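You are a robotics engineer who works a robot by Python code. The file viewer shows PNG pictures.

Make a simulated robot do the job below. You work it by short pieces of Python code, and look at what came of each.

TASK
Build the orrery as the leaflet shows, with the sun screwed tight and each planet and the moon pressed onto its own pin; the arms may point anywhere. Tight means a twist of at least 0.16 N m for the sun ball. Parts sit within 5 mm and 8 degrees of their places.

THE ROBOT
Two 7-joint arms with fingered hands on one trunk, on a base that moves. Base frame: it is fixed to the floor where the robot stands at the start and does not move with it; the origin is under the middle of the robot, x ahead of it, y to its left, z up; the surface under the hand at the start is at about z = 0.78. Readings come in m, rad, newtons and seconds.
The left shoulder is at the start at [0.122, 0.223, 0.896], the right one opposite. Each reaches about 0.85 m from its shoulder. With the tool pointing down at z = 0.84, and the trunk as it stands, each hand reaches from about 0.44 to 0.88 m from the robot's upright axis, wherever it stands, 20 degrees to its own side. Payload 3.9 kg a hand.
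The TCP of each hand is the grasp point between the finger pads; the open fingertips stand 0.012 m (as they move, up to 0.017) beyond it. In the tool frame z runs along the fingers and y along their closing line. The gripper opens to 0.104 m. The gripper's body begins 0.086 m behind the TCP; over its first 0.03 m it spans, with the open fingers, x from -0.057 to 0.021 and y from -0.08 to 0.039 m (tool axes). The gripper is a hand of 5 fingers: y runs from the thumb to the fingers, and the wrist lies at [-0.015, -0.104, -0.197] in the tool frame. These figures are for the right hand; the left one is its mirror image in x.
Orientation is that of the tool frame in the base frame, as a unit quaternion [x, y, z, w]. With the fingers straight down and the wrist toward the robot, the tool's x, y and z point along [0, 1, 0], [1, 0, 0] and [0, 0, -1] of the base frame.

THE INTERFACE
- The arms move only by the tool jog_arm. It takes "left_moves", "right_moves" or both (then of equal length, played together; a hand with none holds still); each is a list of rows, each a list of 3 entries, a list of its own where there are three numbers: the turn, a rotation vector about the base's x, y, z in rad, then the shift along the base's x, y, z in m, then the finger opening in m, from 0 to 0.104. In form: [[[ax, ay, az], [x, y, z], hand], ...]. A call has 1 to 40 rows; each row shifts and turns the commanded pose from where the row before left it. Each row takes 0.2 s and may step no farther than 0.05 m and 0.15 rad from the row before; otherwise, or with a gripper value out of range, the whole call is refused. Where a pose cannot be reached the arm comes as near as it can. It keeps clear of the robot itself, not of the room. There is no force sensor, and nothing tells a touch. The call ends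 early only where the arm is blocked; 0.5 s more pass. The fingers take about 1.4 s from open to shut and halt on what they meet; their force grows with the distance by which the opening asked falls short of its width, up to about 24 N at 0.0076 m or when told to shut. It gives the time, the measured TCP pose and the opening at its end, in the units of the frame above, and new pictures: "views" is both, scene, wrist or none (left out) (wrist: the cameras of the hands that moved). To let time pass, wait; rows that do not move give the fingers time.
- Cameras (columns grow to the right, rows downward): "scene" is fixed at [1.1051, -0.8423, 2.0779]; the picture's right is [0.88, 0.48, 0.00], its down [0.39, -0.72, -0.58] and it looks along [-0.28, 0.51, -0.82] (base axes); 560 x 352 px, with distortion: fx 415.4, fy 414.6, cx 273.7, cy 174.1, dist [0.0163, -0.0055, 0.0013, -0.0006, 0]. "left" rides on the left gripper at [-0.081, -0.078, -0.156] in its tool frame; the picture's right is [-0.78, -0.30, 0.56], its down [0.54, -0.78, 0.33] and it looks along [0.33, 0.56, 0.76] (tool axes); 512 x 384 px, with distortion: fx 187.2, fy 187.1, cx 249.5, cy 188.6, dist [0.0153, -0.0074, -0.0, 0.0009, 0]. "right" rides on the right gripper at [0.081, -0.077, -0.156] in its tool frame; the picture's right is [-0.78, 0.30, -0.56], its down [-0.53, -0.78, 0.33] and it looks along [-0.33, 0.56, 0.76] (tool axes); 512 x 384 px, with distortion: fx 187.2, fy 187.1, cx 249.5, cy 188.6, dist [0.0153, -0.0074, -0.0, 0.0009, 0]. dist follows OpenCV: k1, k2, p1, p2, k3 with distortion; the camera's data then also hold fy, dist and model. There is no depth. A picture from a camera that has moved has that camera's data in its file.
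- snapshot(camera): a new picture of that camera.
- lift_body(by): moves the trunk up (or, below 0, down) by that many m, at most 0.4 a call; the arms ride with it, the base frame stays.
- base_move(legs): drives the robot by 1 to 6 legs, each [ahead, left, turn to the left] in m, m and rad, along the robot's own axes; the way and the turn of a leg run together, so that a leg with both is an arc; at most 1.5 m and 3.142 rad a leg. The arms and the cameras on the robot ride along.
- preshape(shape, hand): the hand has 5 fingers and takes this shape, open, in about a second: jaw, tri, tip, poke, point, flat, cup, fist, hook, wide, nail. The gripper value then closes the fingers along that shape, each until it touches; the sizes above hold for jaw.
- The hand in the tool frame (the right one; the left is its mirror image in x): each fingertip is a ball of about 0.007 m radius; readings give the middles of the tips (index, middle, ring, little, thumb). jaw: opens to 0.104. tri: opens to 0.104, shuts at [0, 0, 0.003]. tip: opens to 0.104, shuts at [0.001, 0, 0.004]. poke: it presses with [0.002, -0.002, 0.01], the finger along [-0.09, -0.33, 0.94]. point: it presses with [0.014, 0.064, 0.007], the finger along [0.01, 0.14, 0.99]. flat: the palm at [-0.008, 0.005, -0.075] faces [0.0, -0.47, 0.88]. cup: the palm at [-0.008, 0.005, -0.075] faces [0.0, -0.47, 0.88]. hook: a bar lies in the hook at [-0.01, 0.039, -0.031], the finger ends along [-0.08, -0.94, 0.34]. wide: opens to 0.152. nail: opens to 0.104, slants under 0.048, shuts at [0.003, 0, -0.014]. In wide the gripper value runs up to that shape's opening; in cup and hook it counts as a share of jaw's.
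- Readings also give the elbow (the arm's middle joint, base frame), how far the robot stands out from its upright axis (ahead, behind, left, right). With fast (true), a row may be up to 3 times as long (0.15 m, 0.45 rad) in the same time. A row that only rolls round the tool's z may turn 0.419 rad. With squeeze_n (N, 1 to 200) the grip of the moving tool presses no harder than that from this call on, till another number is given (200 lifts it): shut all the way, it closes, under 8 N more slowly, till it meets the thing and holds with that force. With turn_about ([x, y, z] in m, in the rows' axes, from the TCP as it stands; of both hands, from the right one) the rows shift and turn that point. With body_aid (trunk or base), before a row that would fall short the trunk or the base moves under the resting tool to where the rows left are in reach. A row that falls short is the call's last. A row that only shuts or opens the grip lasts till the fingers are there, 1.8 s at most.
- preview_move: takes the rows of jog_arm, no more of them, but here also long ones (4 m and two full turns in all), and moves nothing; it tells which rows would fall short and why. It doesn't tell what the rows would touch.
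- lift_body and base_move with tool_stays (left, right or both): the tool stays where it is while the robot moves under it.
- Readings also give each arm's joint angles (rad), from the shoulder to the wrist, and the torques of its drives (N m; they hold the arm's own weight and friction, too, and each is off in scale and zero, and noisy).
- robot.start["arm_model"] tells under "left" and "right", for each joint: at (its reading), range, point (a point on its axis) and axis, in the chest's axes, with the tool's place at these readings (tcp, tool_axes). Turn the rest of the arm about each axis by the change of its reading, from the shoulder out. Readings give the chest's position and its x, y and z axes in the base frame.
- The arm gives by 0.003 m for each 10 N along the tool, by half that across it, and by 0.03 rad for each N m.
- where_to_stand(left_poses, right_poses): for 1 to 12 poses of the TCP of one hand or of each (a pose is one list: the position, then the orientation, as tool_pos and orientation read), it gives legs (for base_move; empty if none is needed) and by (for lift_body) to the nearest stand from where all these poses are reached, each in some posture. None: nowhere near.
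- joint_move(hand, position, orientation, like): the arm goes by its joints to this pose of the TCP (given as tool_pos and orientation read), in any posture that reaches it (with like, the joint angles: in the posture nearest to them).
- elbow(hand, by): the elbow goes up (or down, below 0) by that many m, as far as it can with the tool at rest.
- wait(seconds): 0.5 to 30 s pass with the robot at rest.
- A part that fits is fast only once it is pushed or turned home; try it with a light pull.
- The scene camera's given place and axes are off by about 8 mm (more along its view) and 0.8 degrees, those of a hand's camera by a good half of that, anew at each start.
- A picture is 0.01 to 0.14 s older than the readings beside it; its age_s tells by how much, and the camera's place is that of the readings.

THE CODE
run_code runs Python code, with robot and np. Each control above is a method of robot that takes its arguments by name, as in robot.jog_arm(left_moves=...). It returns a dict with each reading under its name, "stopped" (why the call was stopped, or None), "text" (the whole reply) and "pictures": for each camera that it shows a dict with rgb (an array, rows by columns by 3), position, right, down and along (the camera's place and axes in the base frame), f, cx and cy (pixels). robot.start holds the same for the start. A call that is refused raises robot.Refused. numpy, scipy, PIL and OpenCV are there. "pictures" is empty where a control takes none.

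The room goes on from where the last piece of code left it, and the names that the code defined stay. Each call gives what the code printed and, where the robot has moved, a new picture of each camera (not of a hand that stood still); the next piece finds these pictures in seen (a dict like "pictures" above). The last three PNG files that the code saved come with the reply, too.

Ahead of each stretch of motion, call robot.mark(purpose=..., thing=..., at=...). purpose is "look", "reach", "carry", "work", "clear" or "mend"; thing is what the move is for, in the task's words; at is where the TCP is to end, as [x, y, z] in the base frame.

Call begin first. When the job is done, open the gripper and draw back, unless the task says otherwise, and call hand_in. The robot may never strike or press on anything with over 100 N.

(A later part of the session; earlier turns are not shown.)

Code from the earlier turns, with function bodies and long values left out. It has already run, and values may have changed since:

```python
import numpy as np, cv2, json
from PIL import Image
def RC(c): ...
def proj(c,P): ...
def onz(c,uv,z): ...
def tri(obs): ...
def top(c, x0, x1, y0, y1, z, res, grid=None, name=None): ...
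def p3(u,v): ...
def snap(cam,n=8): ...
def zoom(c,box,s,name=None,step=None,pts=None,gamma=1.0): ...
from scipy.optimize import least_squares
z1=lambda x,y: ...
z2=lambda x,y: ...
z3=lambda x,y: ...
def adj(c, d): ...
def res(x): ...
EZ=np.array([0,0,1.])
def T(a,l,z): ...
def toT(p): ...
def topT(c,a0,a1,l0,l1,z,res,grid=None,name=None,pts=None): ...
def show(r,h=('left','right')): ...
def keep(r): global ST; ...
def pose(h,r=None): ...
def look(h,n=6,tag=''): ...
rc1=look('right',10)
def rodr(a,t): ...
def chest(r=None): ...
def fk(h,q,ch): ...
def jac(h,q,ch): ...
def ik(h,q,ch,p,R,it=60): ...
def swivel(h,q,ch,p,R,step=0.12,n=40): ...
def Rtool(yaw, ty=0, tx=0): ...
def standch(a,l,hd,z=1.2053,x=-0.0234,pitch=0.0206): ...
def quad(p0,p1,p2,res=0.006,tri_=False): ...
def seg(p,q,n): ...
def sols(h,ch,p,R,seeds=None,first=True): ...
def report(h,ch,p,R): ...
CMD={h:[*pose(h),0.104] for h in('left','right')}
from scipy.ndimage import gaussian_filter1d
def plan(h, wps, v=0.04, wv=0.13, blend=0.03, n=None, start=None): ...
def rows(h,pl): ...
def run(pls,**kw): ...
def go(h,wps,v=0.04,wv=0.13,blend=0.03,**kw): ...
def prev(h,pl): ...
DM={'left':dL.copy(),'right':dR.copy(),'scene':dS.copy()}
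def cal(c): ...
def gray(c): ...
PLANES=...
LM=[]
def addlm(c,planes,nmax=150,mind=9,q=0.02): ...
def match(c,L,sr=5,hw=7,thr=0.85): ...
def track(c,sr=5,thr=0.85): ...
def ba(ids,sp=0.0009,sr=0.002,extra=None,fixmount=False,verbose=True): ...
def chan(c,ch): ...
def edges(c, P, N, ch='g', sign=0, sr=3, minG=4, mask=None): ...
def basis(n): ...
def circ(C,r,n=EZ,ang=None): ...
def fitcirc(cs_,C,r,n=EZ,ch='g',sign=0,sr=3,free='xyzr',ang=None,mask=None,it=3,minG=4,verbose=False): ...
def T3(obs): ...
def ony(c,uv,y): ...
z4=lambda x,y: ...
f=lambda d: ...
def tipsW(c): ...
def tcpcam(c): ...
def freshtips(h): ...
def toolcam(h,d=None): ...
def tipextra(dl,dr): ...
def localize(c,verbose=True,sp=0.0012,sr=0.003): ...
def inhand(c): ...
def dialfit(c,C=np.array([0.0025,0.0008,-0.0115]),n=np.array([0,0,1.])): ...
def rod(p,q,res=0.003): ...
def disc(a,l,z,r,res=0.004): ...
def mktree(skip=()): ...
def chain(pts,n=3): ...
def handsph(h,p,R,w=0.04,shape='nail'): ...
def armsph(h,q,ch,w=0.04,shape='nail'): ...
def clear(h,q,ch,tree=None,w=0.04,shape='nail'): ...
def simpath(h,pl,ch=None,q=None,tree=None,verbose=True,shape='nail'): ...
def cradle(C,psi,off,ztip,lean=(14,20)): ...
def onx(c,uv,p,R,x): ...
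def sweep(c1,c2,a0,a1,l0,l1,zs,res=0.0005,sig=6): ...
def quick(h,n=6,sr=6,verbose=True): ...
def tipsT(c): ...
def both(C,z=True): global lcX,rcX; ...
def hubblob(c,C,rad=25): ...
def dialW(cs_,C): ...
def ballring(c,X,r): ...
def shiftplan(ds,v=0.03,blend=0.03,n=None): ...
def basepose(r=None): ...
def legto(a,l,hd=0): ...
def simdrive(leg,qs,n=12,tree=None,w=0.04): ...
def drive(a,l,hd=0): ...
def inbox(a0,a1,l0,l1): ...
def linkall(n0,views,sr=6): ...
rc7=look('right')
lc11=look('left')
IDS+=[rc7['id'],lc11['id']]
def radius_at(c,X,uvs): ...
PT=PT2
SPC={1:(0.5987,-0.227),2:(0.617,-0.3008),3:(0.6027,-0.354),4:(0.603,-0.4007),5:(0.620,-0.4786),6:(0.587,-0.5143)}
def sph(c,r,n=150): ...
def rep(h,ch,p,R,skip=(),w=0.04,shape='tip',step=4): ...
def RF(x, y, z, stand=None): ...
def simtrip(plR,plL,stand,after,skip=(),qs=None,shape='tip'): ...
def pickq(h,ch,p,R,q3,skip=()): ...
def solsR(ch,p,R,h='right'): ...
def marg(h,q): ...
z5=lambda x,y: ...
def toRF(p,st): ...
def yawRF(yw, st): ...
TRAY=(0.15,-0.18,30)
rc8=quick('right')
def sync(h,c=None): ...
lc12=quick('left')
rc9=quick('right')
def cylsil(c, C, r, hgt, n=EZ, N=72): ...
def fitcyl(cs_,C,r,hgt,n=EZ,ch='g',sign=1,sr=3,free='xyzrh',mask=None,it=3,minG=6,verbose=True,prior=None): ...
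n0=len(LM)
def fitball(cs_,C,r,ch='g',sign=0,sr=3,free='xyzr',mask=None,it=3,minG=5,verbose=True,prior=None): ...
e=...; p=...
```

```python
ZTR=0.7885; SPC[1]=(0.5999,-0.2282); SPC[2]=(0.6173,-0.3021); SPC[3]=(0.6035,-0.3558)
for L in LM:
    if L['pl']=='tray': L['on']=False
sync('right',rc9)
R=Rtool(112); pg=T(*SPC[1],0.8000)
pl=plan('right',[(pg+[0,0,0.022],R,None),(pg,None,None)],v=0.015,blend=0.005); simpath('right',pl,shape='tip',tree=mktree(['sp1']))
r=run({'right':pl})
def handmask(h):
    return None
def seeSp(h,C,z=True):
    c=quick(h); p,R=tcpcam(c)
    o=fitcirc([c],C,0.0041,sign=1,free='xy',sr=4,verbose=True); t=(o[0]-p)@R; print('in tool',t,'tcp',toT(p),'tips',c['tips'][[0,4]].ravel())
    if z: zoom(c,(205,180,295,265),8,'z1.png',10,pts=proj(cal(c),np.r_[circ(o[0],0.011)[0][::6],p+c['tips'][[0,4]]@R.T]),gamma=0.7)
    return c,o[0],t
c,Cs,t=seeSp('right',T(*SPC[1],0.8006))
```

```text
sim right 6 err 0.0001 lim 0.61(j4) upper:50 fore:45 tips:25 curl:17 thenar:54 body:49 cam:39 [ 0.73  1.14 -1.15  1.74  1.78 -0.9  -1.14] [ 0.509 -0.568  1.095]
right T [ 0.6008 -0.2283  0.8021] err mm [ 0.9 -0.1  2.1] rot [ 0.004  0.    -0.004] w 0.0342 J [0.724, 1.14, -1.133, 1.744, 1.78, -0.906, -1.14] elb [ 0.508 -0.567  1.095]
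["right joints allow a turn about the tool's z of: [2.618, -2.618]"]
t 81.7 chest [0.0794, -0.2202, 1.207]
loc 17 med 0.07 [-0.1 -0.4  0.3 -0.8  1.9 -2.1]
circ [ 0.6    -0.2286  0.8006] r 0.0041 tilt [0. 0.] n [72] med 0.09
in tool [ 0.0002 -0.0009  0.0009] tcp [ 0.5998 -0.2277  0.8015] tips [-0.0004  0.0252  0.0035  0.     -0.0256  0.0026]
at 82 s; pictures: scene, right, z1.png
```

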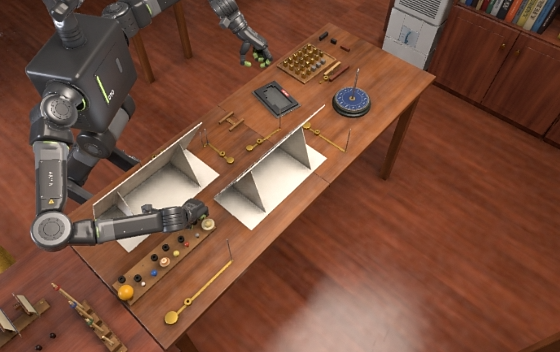

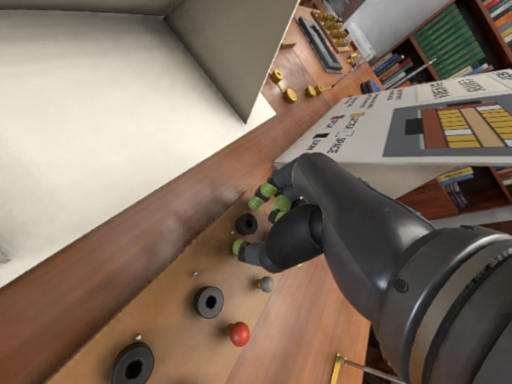

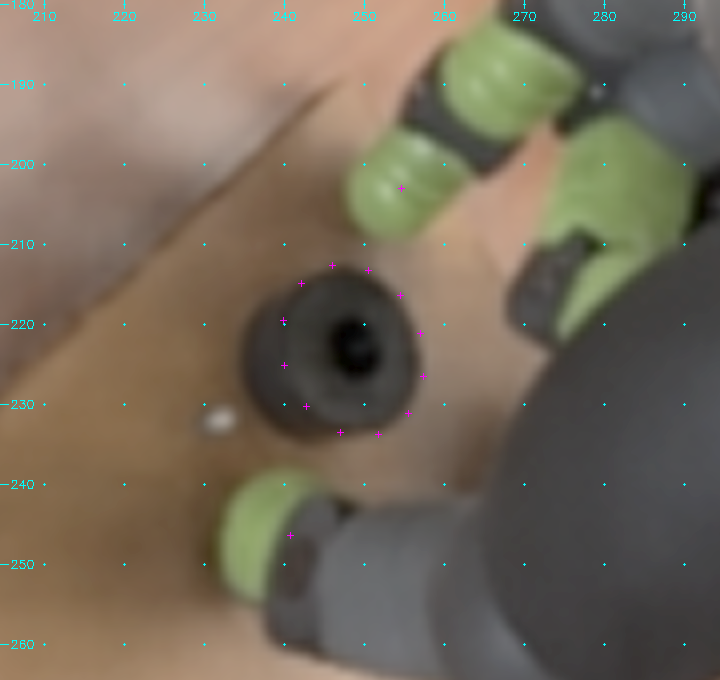

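```python
def grip(h,dp=(0,0,0),sq=6,w=0.0):
    p,R,w0=CMD[h]; p=p+np.array(dp); pl=([(p,R,w0)] if np.linalg.norm(dp)>1e-6 else [])+[(p,R,w)]
    r=run({h:pl},squeeze_n=sq); print('tips',np.array(r[h+'_fingertips'])[[0,4]].ravel()); return r
r=grip('right',[0,0,-0.0015],6)
c1=quick('right'); p,R=tcpcam(c1)
o=fitcirc([c1],Cs,0.0041,sign=1,free='xy',sr=4,verbose=True); t0_=(o[0]-p)@R; print('in tool',t0_)
robot.mark(purpose='carry',thing='first spacer onto the post',at=(PT-[0,0,0.155]).tolist())
r=go('right',[(CMD['right'][0]+[0,0,0.03],None,None)],v=0.01)
c2=look('right'); t=inhand(c2)
o=fitcirc([t],t0_,0.0041,sign=1,free='xy',sr=3); print('hole',o[0])
Image.fromarray(np.hstack([zoom(c,(215,185,285,260),8,None,10,gamma=0.6) for c in(c1,c2)])).save('z1.png')
```

```text
right T [ 0.6028 -0.2292  0.8008] err mm [ 2.9 -1.   2.3] rot [ 0.    -0.002 -0.004] w 0.0296 J [0.724, 1.14, -1.134, 1.744, 1.775, -0.906, -1.136] elb [ 0.508 -0.567  1.095]
["right joints allow a turn about the tool's z of: [2.618, -2.618]"]
t 82.7 chest [0.0794, -0.2209, 1.2069]
tips [ 0.0009  0.0154  0.0025 -0.0003 -0.0219  0.0016]
loc 19 med 0.07 [-1.   0.2  0.6 -2.   2.7 -1.2]
circ [ 0.6014 -0.2305  0.8006] r 0.0041 tilt [0. 0.] n [72] med 0.10
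in tool [ 0.0003 -0.0018 -0.0001]
right T [ 0.6013 -0.2267  0.8273] err mm [ 1.4  1.5 -1.2] rot [ 0.002  0.    -0.004] w 0.0209 J [0.756, 1.169, -1.11, 1.796, 1.782, -0.946, -1.087] elb [ 0.507 -0.571  1.109]
["right joints allow a turn about the tool's z of: [2.443, -2.618]"]
t 84.2 chest [0.0801, -0.2204, 1.2069]
hole [-0.0003 -0.0008 -0.0001]
at 84 s; pictures: scene, right, z1.png
```

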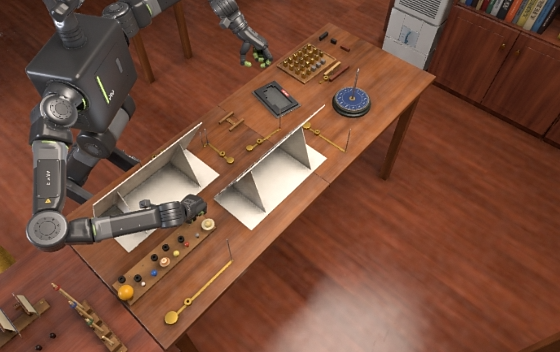

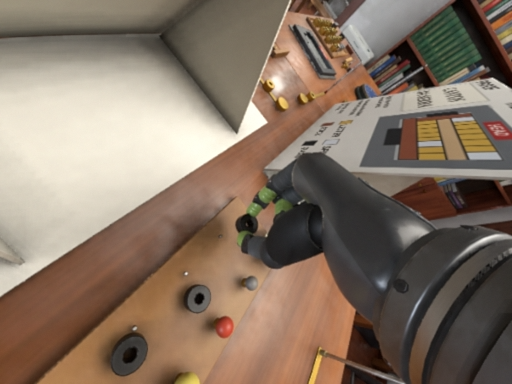

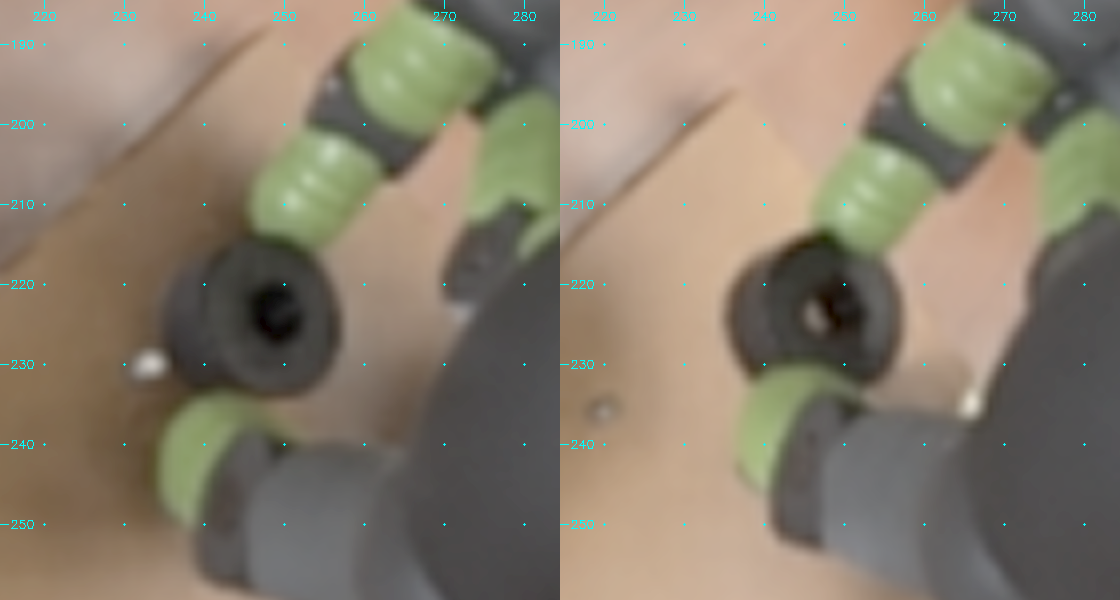

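```python
c2=look('right',16); t=inhand(c2); print(np.array(ST['right_fingertips'])[[0,4]])
def notgreen(c,rad=2):
    f=c['rgb'].astype(int); g=((f[...,1]-f[...,2]>18)&(f[...,1]>f[...,0]+2)).astype(np.uint8); g=cv2.dilate(g,np.ones((2*rad+1,2*rad+1),np.uint8))
    return lambda E:g[np.clip(np.round(E[:,1]).astype(int),0,g.shape[0]-1),np.clip(np.round(E[:,0]).astype(int),0,g.shape[1]-1)]==0
UPT=np.array([0,0,-1.])
for z0 in(0.0,0.002,0.004):
    o=fitcyl([t],[0,-0.001,z0],0.011,0.012,n=UPT,ch=(1,0,0),free='xyab',mask=notgreen(c2,1)); print(o[3])
def cylpts(C,r,hg,n,rh=0.0042):
    return np.r_[circ(C,r,n)[0][::4],circ(C-hg*np.array(n),r,n)[0][::4],circ(C,rh,n)[0][::8],circ(C-hg*np.array(n),rh,n)[0][::8]]
o=fitcyl([t],[0,-0.001,0.002],0.011,0.012,n=UPT,ch=(1,0,0),free='xyab',mask=notgreen(c2,1))
a=zoom(c2,(228,203,268,243),18,None,5,gamma=0.5); b=zoom(c2,(228,203,268,243),18,None,None,gamma=0.5,pts=proj(cal(t),cylpts(o[0],0.011,0.012,o[3])))
Image.fromarray(np.hstack([a,b])).save('z1.png')
```

```text
[[ 0.0014  0.0151  0.003 ]
 [ 0.     -0.0168  0.0018]]
cyl [-0.001   0.0003  0.    ] r 0.0110 h 0.0120 tilt [-0.2116 -0.0665] n [41] med 0.07
[-0.1857  0.1113 -0.9763]
cyl [-0.0017  0.0011  0.002 ] r 0.0110 h 0.0120 tilt [-0.162  -0.0546] n [42] med 0.09
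[-0.1427  0.0896 -0.9857]
cyl [-0.0024  0.0025  0.004 ] r 0.0110 h 0.0120 tilt [-0.0811 -0.2287] n [43] med 0.11
[-0.0248  0.2345 -0.9718]
cyl [-0.0017  0.0011  0.002 ] r 0.0110 h 0.0120 tilt [-0.162  -0.0546] n [42] med 0.09
at 84 s; pictures: z1.png
```

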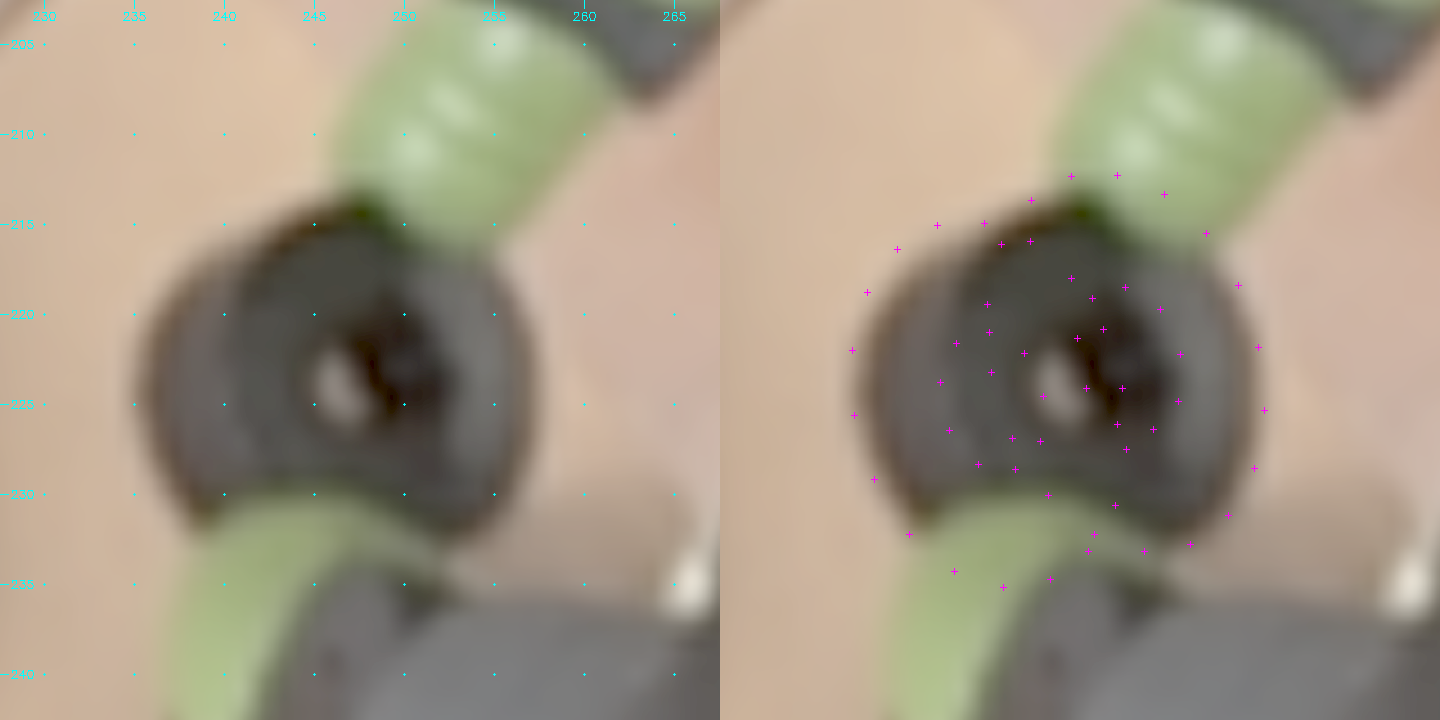

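```python
HOLE=np.array([-0.0003,-0.0008,-0.0001])
def outpath(ASM,yw,z=1.11,dl=0,w=0.0,via=0.63,target=None):
    p=toT(CMD['right'][0]); tg=np.r_[PT[:2],z] if target is None else target
    return plan('right',[(T(max(via,p[0]),p[1],max(0.88,p[2]+0.02)),None,None),(T(max(via,p[0]),p[1],z-0.02),Rtool(95),None),(RF(*toRF(tg,ASM)),Rtool(yawRF(yw,ASM)),None)],blend=0.035)
for ASM,yw in(((0.15,0.33,30),30),((0.15,0.40,30),20),((0.15,0.40,30),45)):
    print('---',ASM,yw); pl=outpath(ASM,yw)
    ch,q,o=simtrip(pl,None,ASM,{'right':[(PT+[0,0,0.02],None,0.022),(PT-[0,0,0.025],None,None),(PT-[0,0,0.06],Rtool(yw,24),None),(PT-[0,0,0.151],None,None)]},['base','sp1'])
```

```text
--- (0.15, 0.33, 30) 30
sim right 18 err 0.0000 lim 0.43(j6) upper:61 fore:57 tips:31 curl:54 body:62 cam:66 [ 1.58  0.25 -1.24  1.39  0.93 -1.58  1.03] [ 0.583 -0.265  1.212]
drive right tips:80 tcp [0.666 0.603 1.11 ]
drive left  tcp [0.471 0.751 1.099]
sim right 12 err 0.0000 lim 0.44(j6) fore:61 tips:10 curl:3 thenar:31 body:16 roll:52 cam:64 [ 1.    0.41 -1.3   1.34  0.67 -0.79  1.2 ] [0.556 0.177 1.04 ]
--- (0.15, 0.4, 30) 20
sim right 19 err 0.0000 lim 0.27(j6) upper:61 fore:57 tips:32 curl:54 body:62 cam:66 [ 1.56  0.41 -1.22  1.63  0.92 -1.74  1.21] [ 0.596 -0.317  1.205]
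drive right tips:79 curl:99 tcp [0.666 0.603 1.11 ]
drive left  tcp [0.471 0.821 1.099]
sim right 12 err 0.0000 lim 0.29(j6) fore:73 tips:10 curl:3 thenar:31 body:16 roll:52 cam:64 [ 0.94  0.6  -1.31  1.6   0.49 -0.9   1.5 ] [0.557 0.182 1.04 ]
--- (0.15, 0.4, 30) 45
sim right 16 err 0.0000 lim 0.51(j6) upper:61 fore:56 tips:31 curl:54 body:62 cam:66 [ 1.53  0.51 -1.17  1.65  1.07 -1.5   0.78] [ 0.6   -0.349  1.197]
drive right tips:82 tcp [0.666 0.603 1.11 ]
drive left  tcp [0.471 0.821 1.099]
sim right 12 err 0.0000 lim 0.53(j6) fore:45 tips:10 curl:3 thenar:31 body:16 roll:52 cam:64 [ 0.94  0.61 -1.22  1.43  1.06 -0.7   0.65] [0.558 0.181 1.043]
at 84 s; pictures: none, as the robot has not moved
```

```python
ASM=(0.15,0.36,30)
r=run({'right':outpath(ASM,30)})
r=drive(*ASM)
rcA=quick('right'); sync('right',rcA)
t=inhand(rcA); o=fitcirc([t],HOLE,0.0041,sign=1,free='xy',sr=2); print('hole',o[0])
R=Rtool(30); pt=PT+[0,0,0.012+0.008]-R@HOLE
r=go('right',[(pt,R,None)],v=0.03)
rcB=quick('right',10); lcB=quick('left')
def postcheck(c,box=30,s=12,extra=None):
    uv=proj(cal(c),PT); P=np.r_[circ(PT,0.0023)[0][::9],seg(PT,PT-[0,0,0.16],9)]
    if extra is not None: P=np.r_[P,extra]
    return zoom(c,(round(uv[0])-box,round(uv[1])-box,round(uv[0])+box,round(uv[1])+box),s,None,10,pts=proj(cal(c),P),gamma=0.7)
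p,R=tcpcam(rcB); Hw=p+R@HOLE; print('hole-post',toT(Hw-PT))
ex=circ(Hw,0.011)[0][::6]
Image.fromarray(np.hstack([postcheck(rcB,extra=ex),postcheck(lcB,extra=ex)])).save('z1.png')
```

```text
right T [0.6637 0.0575 1.1081] err mm [-1.   0.4 -1.9] rot [-0.003  0.002 -0.006] w 0.0214 J [1.571, 0.344, -1.218, 1.517, 0.946, -1.621, 1.051] elb [ 0.596 -0.294  1.205]
["right joints allow a turn about the tool's z of: [1.571, -2.094]"]
t 88.9 chest [0.0809, -0.2183, 1.2058]
leg [0.273 0.471 0.004] now [0.1482 0.3694 0.    ] hd 30.2 None
left [0.4695 0.7934 1.0983] err [0.8 0.8 1.5] [-0.005 -0.001 -0.005] 0.0301
right [0.6635 0.6142 1.109 ] err [ 0.3 -0.7 -1. ] [-0.002  0.004 -0.011] 0.0203
t 92.5 chest [0.2095, 0.3218, 1.206]
loc 90 med 0.08 [-0.5  0.3 -1.9  4.3  5.9 -1. ]
hole [ 0.0006 -0.0007 -0.0001]
right T [0.6699 0.6035 0.9948] err mm [ 3.4 -0.6 -0.1] rot [0.004 0.009 0.001] w 0.0205 J [1.368, 0.412, -1.304, 1.583, 0.798, -1.452, 1.107] elb [0.591 0.238 1.145]
["right joints allow a turn about the tool's z of: [1.745, -2.094]"]
t 94.5 chest [0.2099, 0.3215, 1.2081]
loc 89 med 0.06 [ 0.3 -0.8 -0.7 -0.9 -0.3  0.2]
loc 113 med 0.12 [-1.7  0.3  2.7 -3.7  4.2 -2. ]
hole-post [0.0018 0.0001 0.0204]
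at 95 s; pictures: scene, right, left, z1.png
```

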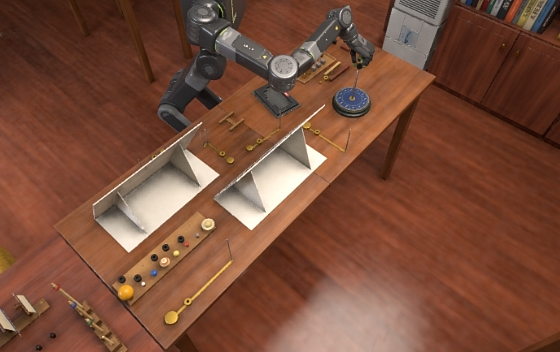

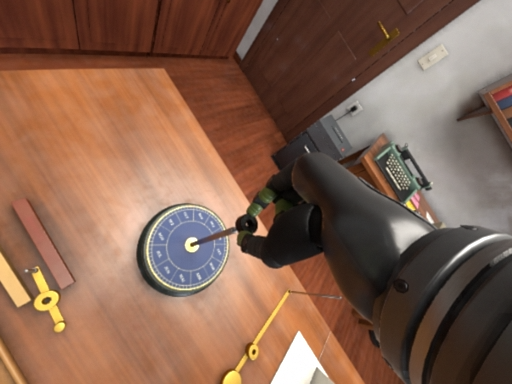

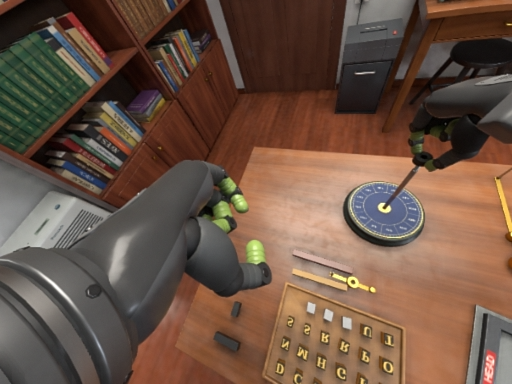

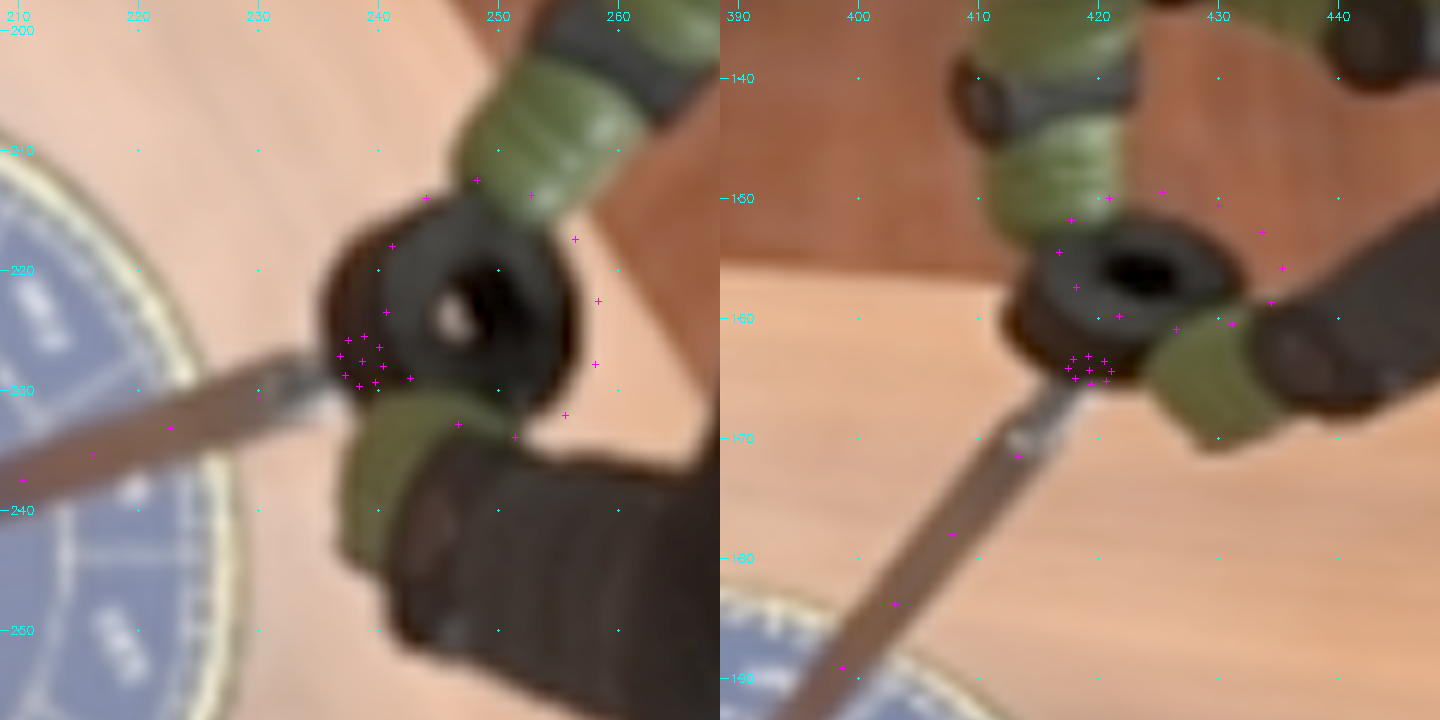

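```python
def linecenters(c,X0,z0,z1,r,n=25,sr=2.5,tilt=np.zeros(3),minG=5):
    cc=cal(c); zz=np.linspace(z0,z1,n); P=np.c_[np.tile(X0[:2],(n,1)),zz]+(zz-z1)[:,None]*tilt
    v=P-cc['position']; sd=np.cross(v,EZ); sd/=np.linalg.norm(sd,axis=1)[:,None]
    uv=proj(cc,P); tg=np.gradient(uv,axis=0); nn=np.c_[tg[:,1],-tg[:,0]]; nn/=np.linalg.norm(nn,axis=1)[:,None]
    hw=np.abs(((proj(cc,P+sd*r)-uv)*nn).sum(1)); s=np.arange(-(hw.max()+sr+3),hw.max()+sr+3.01,0.1)
    G=(uv[:,None]+s[None,:,None]*nn[:,None]).astype(np.float32); I=cv2.remap(c['rgb'].astype(np.float32),G[...,0],G[...,1],cv2.INTER_CUBIC)
    g=np.linalg.norm(gaussian_filter1d(I,3,axis=1,order=1,mode='nearest')*10,axis=2)
    E=[];ok=[]
    for i in range(n):
        o=np.arange(-sr,sr+.01,0.05); best=None
        for dw in(-0.3,0,0.3,0.6):
            w=max(hw[i],0.9)+dw; a=np.interp(o-w,s,g[i]); b=np.interp(o+w,s,g[i]); sc_=np.sqrt(a*b); k=sc_.argmax()
            if best is None or sc_[k]>best[0]: best=(sc_[k],o[k],k)
        E.append(uv[i]+best[1]*nn[i]); ok.append(best[0]>minG and 0<best[2]<len(o)-1 and 3<uv[i,0]<508 and 3<uv[i,1]<380)
    return zz,np.array(E),nn,np.array(ok)
def fitline(cs_,X0,z0,z1,r,sr=2.5,verbose=True,prior=0.003,free_tilt=False,minG=5):
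    x=np.r_[X0[:2],0,0].astype(float); zr=[(z0[j],z1[j]) if isinstance(z0,list) else (z0,z1) for j in range(len(cs_))]; zt=X0[2]
    for t in range(2):
        D=[(cal(c),)+linecenters(c,x[:2]+x[2:]*(b-zt),a,b,r,sr=sr if t==0 else 1.2,tilt=np.r_[x[2:],0],minG=minG) for c,(a,b) in zip(cs_,zr)]
        def f(y):
            return np.concatenate([(((proj(cc,np.c_[y[:2]+(zz-zt)[:,None]*y[2:],zz])-E)*nn).sum(1))[ok] for cc,zz,E,nn,ok in D]+[(y[:2]-X0[:2])/prior*0.1,y[2:]/(0.05 if free_tilt else 1e-5)*0.1])
        o=least_squares(f,x,loss='cauchy',f_scale=0.25,x_scale=0.001); x=o.x
    X=np.r_[x[:2],zt]
    if verbose: print('line',toT(X),'moved',np.round(toT(X-X0)*1000,1),'tilt',x[2:],'n',[int(d[4].sum()) for d in D],'med %.2f'%np.median(np.abs(o.fun[:-4])))
    return X
for c in(rcA,rcB,lcB): IDS.append(c['id'])
ba(IDS,extra=tipextra,verbose=False); print(np.round(DM['left']*1000,1),np.round(DM['right']*1000,1)); [print(np.round(c['dv']*1000,1)) for c in(rc7,lc11,rcA,rcB,lcB)]
PT,e=T3([(lc11,(386.9,39.7)),(rc7,(113.8,13.6))]); print('tip',toT(PT),e)
fitline([rc7,lc11],PT,0.84,0.955,0.0039)
Pl=fitline([rcB,lcB],PT,0.87,0.955,0.0039)
p,e=T3([(rcB,(248.5,223.3)),(lcB,(423.3,156.4))]); print(toT(p),e)
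o=fitcyl([rcB,lcB],p,0.0107,0.012,ch=(1,0,0),free='xyzrab',mask=[notgreen(rcB,1),notgreen(lcB,1)])
print('top-post',toT(o[0]-Pl),'bottom-post',toT(o[0]-0.012*o[3]-Pl)); pp,R=tcpcam(rcB); print((o[0]-pp)@R)
ex=cylpts(o[0],o[1],0.012,o[3]); PTs=PT; PT=Pl
Image.fromarray(np.hstack([postcheck(rcB,22,16,extra=ex),postcheck(lcB,22,16,extra=ex)])).save('z1.png'); PT=PTs
```

```text
[-2.7 -4.5 -0.1  2.8 -2.2 -1.2] [-1.5  0.  -3.1 -2.9  3.9 16.5]
[ 0.2 -0.6 -0.2  1.6 -0.6  0.2]
[ 0.8  0.5  0.3 -0.7 -0.4 -0.6]
[ 1.1 -0.6 -0.4  1.3  1.8 -0.8]
[ 0.1 -0.2 -0.2  0.1 -0.3 -0.2]
[-0.3  0.5  0.7 -1.5  0.8 -0.4]
tip [0.6659 0.6032 0.9749] [array([-0.01, -0.21]), array([-0.04,  0.25])]
line [0.6657 0.6032 0.9749] moved [-0.2  0.   0. ] tilt [ 0. -0.] n [25, 24] med 0.10
line [0.6665 0.6029 0.9749] moved [ 0.6 -0.3  0. ] tilt [0. 0.] n [25, 25] med 0.08
[0.6698 0.6031 0.9899] [array([ 0.09, -0.23]), array([0.09, 0.14])]
cyl [0.6711 0.6025 0.99  ] r 0.0105 h 0.0120 tilt [ 0.088  -0.0249] n [53, 56] med 0.10
top-post [ 0.0047 -0.0003  0.0152] bottom-post [ 0.0036 -0.      0.0032]
[-0.0026  0.0017  0.0046]
at 95 s; pictures: z1.png
```

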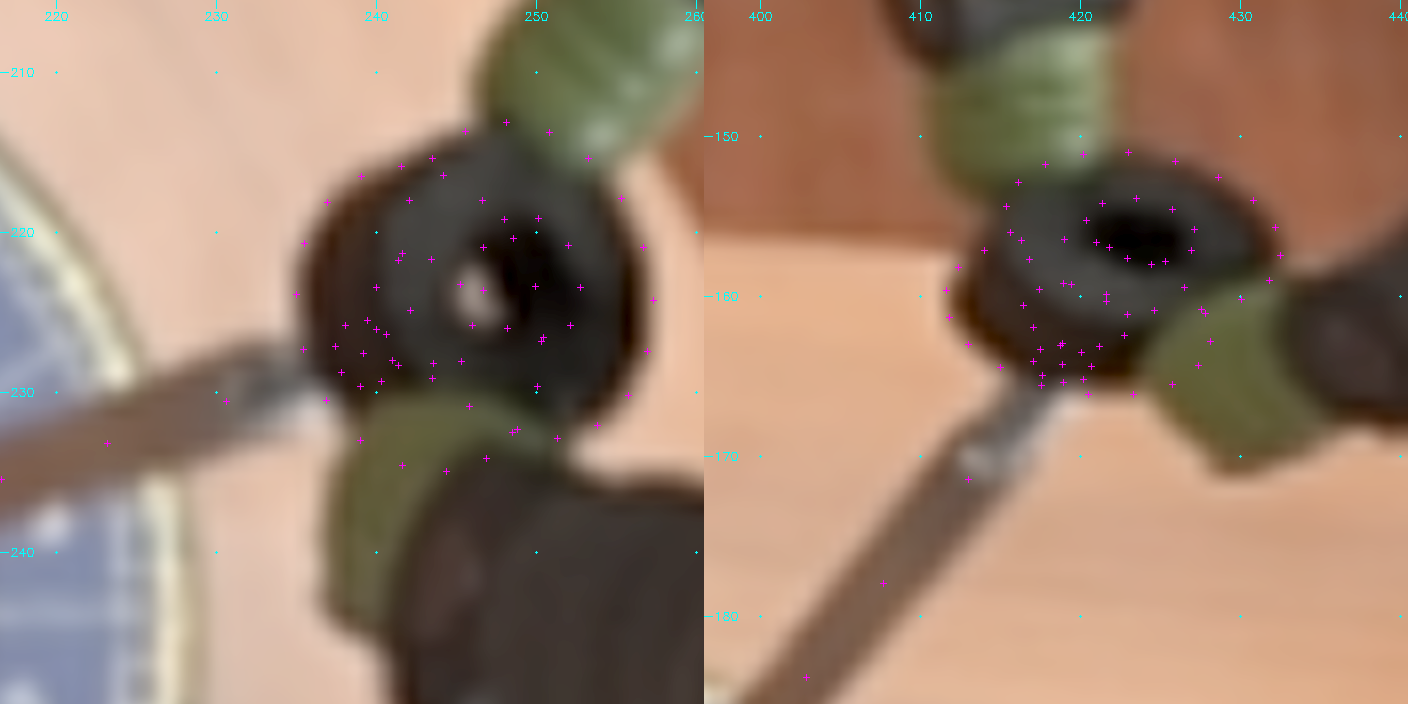

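```python
t=tipsT(rcB); print(rcB['tips'][[0,4]])
a=zoom(lcB,(402,132,446,176),16,None,10,pts=np.vstack([ballring(lcB,x,0.007) for x in t]),gamma=0.6)
b=zoom(rcB,(226,202,270,246),16,None,10,pts=np.vstack([ballring(rcB,x,0.007) for x in t]),gamma=0.6)
Image.fromarray(np.hstack([a,b])).save('z1.png')
for c in(c1,c2,rcB):
    t=inhand(c); o=fitcyl([t],[0,-0.001,0.0],0.011,0.012,n=UPT,ch=(1,0,0),free='xyr',mask=notgreen(c,1))
```

```text
[[ 0.0014  0.0151  0.003 ]
 [-0.0004 -0.0172  0.0031]]
cyl [ 0.0001 -0.0018  0.    ] r 0.0103 h 0.0120 tilt [0. 0.] n [51] med 0.10
cyl [-0.0001 -0.0008  0.    ] r 0.0103 h 0.0120 tilt [0. 0.] n [46] med 0.10
cyl [ 0.0001 -0.0009  0.    ] r 0.0101 h 0.0120 tilt [0. 0.] n [54] med 0.11
at 95 s; pictures: z1.png
```

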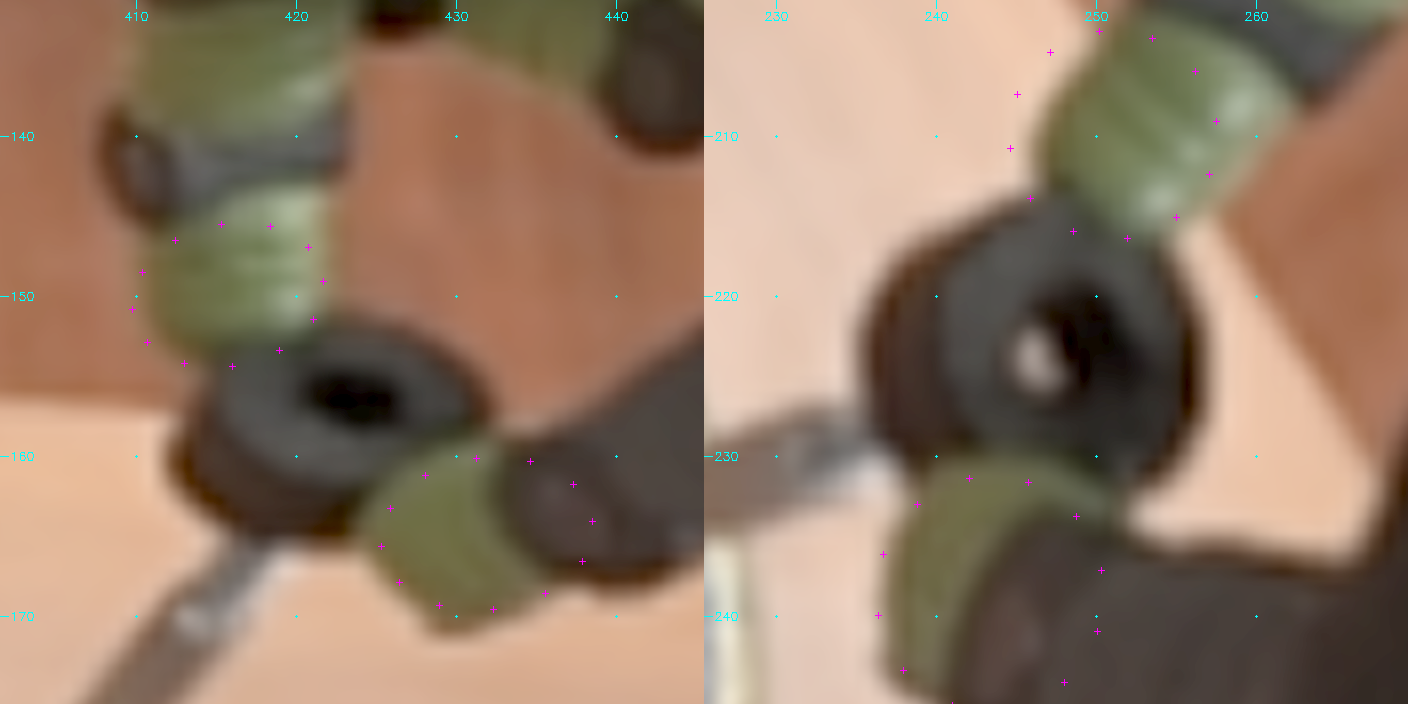

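```python
def stereoSp(guess,show=True,r0=0.0105):
    global rcB,lcB,Pl
    rcB=quick('right',8,verbose=False); lcB=quick('left',8,verbose=False)
    Pl=fitline([rcB,lcB],PT,0.87,min(0.955,guess[2]-0.025),0.0039)
    o=fitcyl([rcB,lcB],guess,r0,0.012,ch=(1,0,0),free='xyzab',mask=[notgreen(rcB,1),notgreen(lcB,1)],sr=2.5)
    print('top-post',toT(o[0]-Pl),'mid-post',toT(o[0]-0.006*o[3]-Pl)); pp,R=tcpcam(rcB); print('in tool',(o[0]-pp)@R)
    if show:
        ex=cylpts(o[0],o[1],0.012,o[3])[:18]; Image.fromarray(np.hstack([postcheck(rcB,22,14,extra=ex),postcheck(lcB,22,14,extra=ex)])).save('z1.png')
    return o[0],o[3]
p0=CMD['right'][0]; d=T(-0.0034,0,0)
pl=plan('right',[(p0+d,None,None)],n=1); pl+=plan('right',[(p0+d-[0,0,0.011],None,None)],n=3,start=pl[-1])
r=run({'right':pl})
Cs,ns=stereoSp(T(0.6675,0.6026,0.979))
```

```text
right T [0.6657 0.6024 0.9851] err mm [ 2.5 -1.6  1.2] rot [0.004 0.009 0.001] w 0.021 J [1.351, 0.412, -1.311, 1.59, 0.78, -1.443, 1.119] elb [0.589 0.237 1.138]
["right joints allow a turn about the tool's z of: [1.92, -2.094]"]
t 95.7 chest [0.2099, 0.3214, 1.2081]
line [0.667  0.6027 0.9749] moved [ 1.1 -0.5  0. ] tilt [-0. -0.] n [25, 25] med 0.09
cyl [0.669  0.602  0.9796] r 0.0105 h 0.0120 tilt [ 0.0853 -0.0404] n [52, 58] med 0.10
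top-post [ 0.002  -0.0007  0.0047] mid-post [ 0.0015 -0.0004 -0.0012]
in tool [-0.0033  0.0022  0.0053]
at 96 s; pictures: scene, right, z1.png
```

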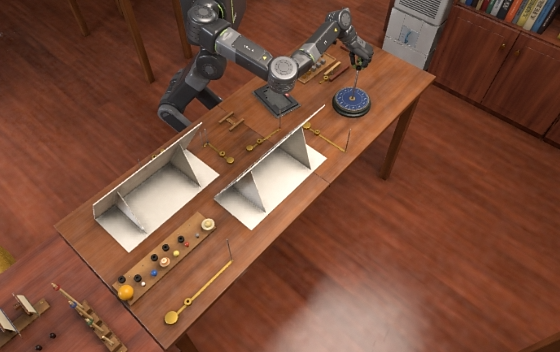

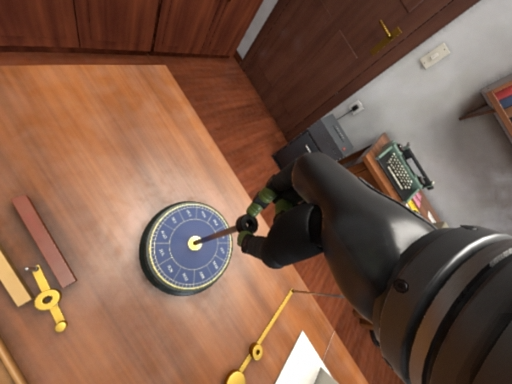

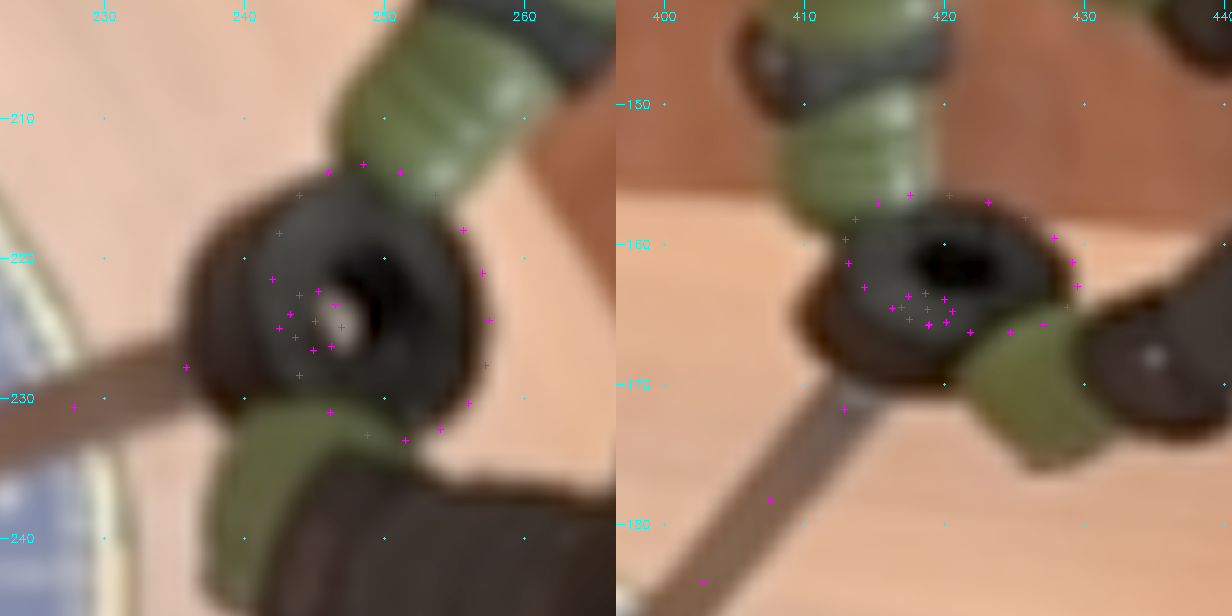

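```python
p0=CMD['right'][0]; d=T(-0.0008,0.0003,-0.011)
r=run({'right':plan('right',[(p0+d,None,None)],n=3)})
Cs,ns=stereoSp(Cs+d)
```

```text
right T [0.6654 0.6046 0.9733] err mm [3.1 0.3 0.4] rot [0.004 0.009 0.001] w 0.021 J [1.33, 0.412, -1.318, 1.59, 0.759, -1.429, 1.127] elb [0.59  0.232 1.13 ]
["right joints allow a turn about the tool's z of: [1.745, -2.094]"]
t 96.7 chest [0.21, 0.3215, 1.2081]
line [0.6656 0.6034 0.9749] moved [-0.3  0.2  0. ] tilt [0. 0.] n [25, 25] med 0.09
cyl [0.6679 0.6026 0.9684] r 0.0105 h 0.0120 tilt [ 0.0822 -0.0042] n [51, 56] med 0.12
top-post [ 0.0023 -0.0008 -0.0065] mid-post [ 0.0019 -0.0008 -0.0124]
in tool [-0.0031  0.0019  0.0047]
at 97 s; pictures: scene, right, z1.png
```

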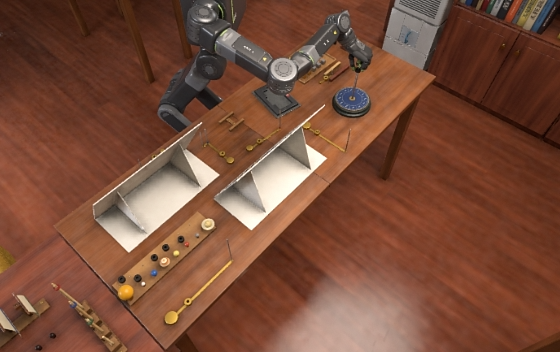

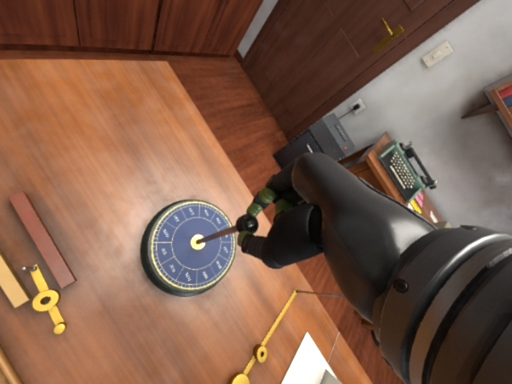

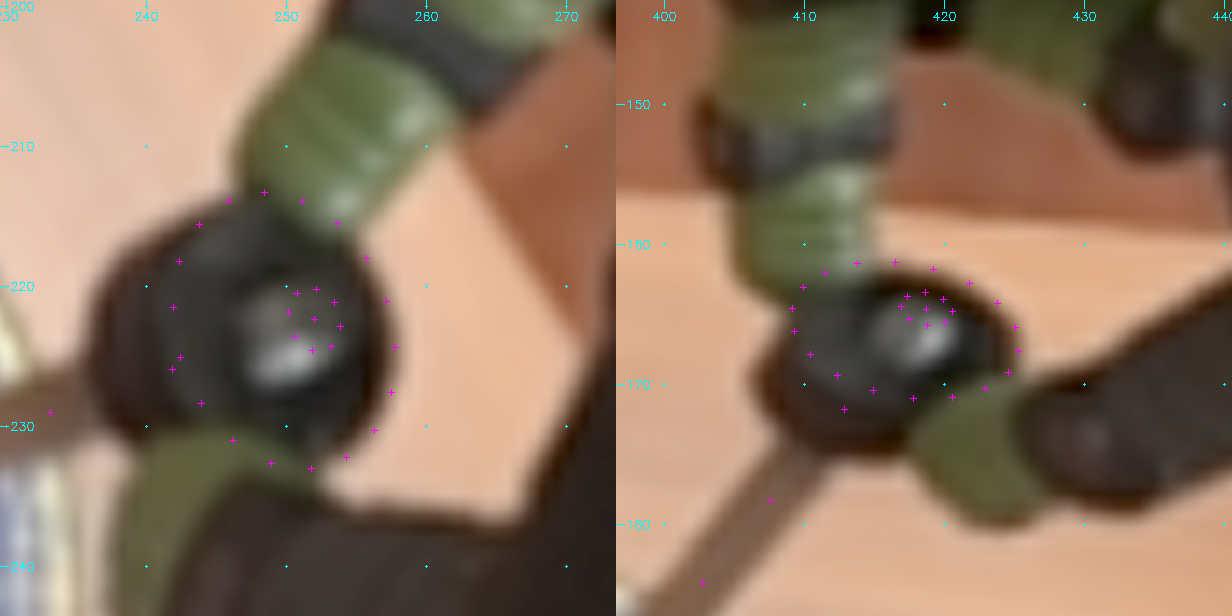

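```python
def slidedown(h,dz,lean,piv=(0.0005,0,0.004),d1=0.04,v=0.016,start=None,dxy=np.zeros(3)):
    p,R,w=start or CMD[h]; m=1 if h=='right' else -1; piv=np.array(piv)*[m,1,1]; c0=p+R@piv; out=[]; s=0; k=0
    ss=[]
    while s<dz-1e-6:
        st=min(v*(0.5 if s<d1 and lean else 1),max(0.004,(dz-s)*0.6)); s=min(dz,s+st); ss.append(s)
    for s in ss:
        a=np.radians(lean)*m*min(1,s/d1); Rn=R@rodr([0,1,0],a); out.append((c0-[0,0,s]+dxy*s/dz-Rn@piv,Rn,w))
    return out
pl=slidedown('right',0.1445,24); simpath('right',pl,tree=mktree(['base']),shape='tip')
r=run({'right':pl},squeeze_n=3)
rcB=quick('right',8); lcB=quick('left',8)
def viewat(X,box=35,s=9,cs_=None,name='z1.png',pts=None,gamma=0.7):
    ims=[]
    for c in cs_ or (rcB,lcB):
        uv=np.round(proj(cal(c),X)); ims.append(zoom(c,(uv[0]-box,uv[1]-box,uv[0]+box,uv[1]+box),s,None,10,gamma=gamma,pts=None if pts is None else proj(cal(c),pts)))
    Image.fromarray(np.hstack(ims)).save(name)
X=np.r_[PT[:2],0.824]; viewat(X,pts=np.r_[circ(X,0.0107)[0][::6],circ(X-[0,0,0.012],0.0107)[0][::6]])
```

```text
sim right 13 err 0.0001 lim 0.65(j6) fore:64 tips:-2 curl:6 thenar:29 body:14 roll:53 cam:68 [ 0.95  0.53 -1.25  1.48  0.67 -0.8   1.18] [0.553 0.176 1.038]
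right T [0.6663 0.6021 0.8267] err mm [ 3.1 -0.9 -1.2] rot [0.005 0.005 0.   ] w 0.0183 J [0.956, 0.531, -1.257, 1.473, 0.682, -0.799, 1.178] elb [0.555 0.175 1.039]
["right joints allow a turn about the tool's z of: [1.92, -0.349]"]
t 100.4 chest [0.2097, 0.3204, 1.2064]
loc 46 med 0.04 [ 1.4 -0.3 -0.5  0.9  1.2 -1.6]
loc 83 med 0.07 [-0.6  0.4  1.  -1.8  1.6 -0.7]
at 100 s; pictures: scene, right, z1.png
```

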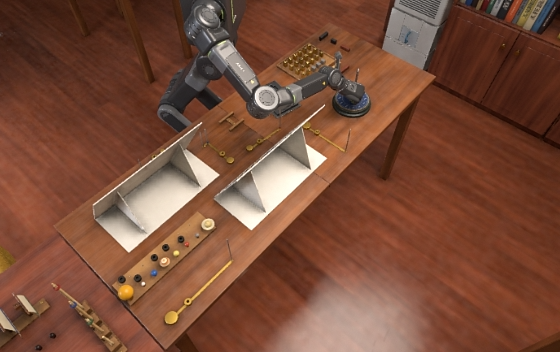

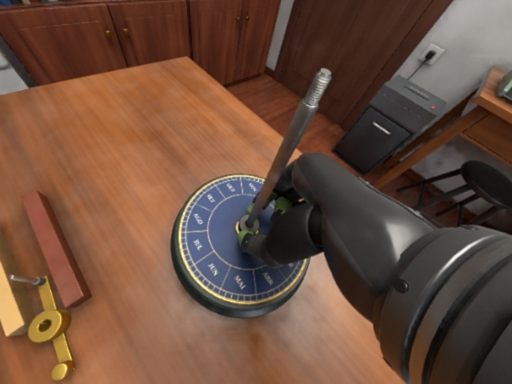

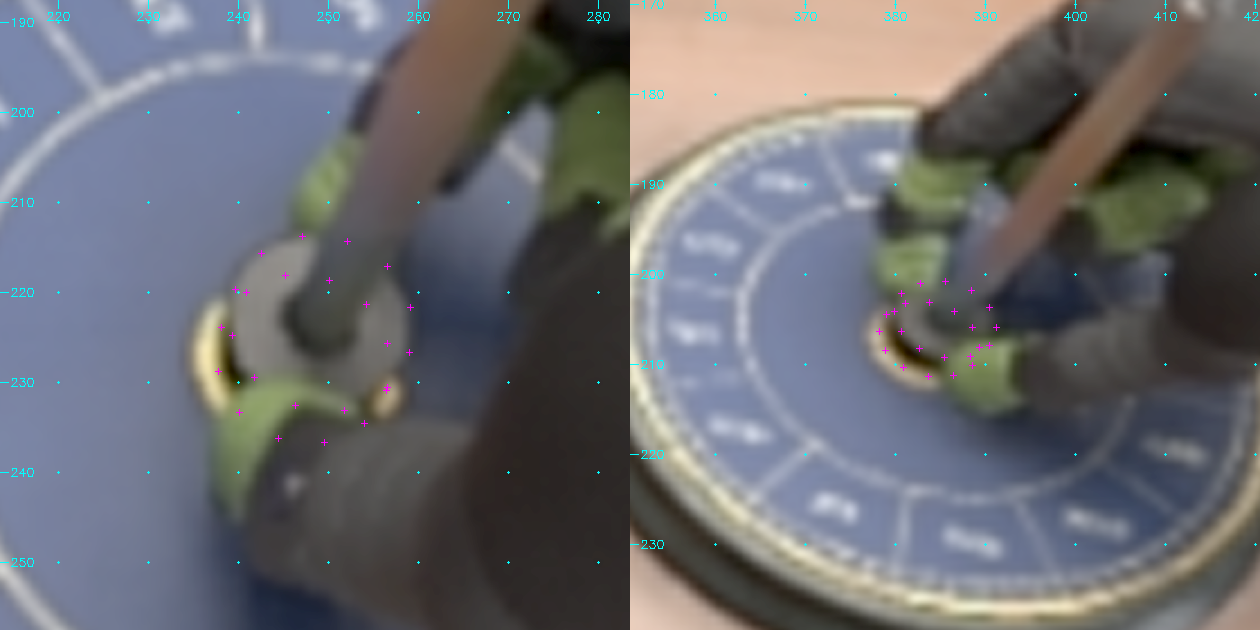

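```python
def release(h,w=0.036):
    p,R,_=CMD[h]; return [(p,R,w)]
def retreat(h,side=0.045,z=1.02):
    p,R,w=CMD[h]; m=1 if h=='right' else -1; u=-m*R[:,0]; u[2]=0; u/=np.linalg.norm(u)
    return [(p+u*0.018+[0,0,0.025],None,None),(np.r_[(p+u*side)[:2],z],None,None)]
sync('right',rcB)
AH=T(0.7920,-0.4225,0.7925)
wps=retreat('right')+[(CMD['right'][0]*[1,1,0]+T(0.02,-0.12,1.10),None,None),(RF(*toRF(T(0.775,-0.4225,1.11),TRAY)),Rtool(yawRF(0,TRAY)),None)]
pl=release('right'); pl2=plan('right',wps,start=pl[-1],blend=0.025)
ch,q,o=simtrip(pl2,None,TRAY,{'right':[(T(0.79,-0.4225,0.87),None,None),(AH,None,None)]},[])
```

```text
sim right 19 err 0.0000 lim 0.57(j4) fore:62 tips:17 curl:21 thenar:39 body:25 roll:59 cam:71 [ 1.36  1.54 -1.01  1.83  1.19 -1.43  0.78] [ 0.46  -0.082  1.211]
drive right tips:74 tcp [ 0.775 -0.423  1.11 ]
drive left  tcp [0.472 0.241 1.099]
sim right 10 err 0.0000 lim 0.63(j6) curl:35 thenar:64 body:78 [ 0.88  1.35 -1.43  1.58  0.66 -0.67  1.29] [ 0.491 -0.603  1.15 ]
at 100 s; pictures: none, as the robot has not moved
```

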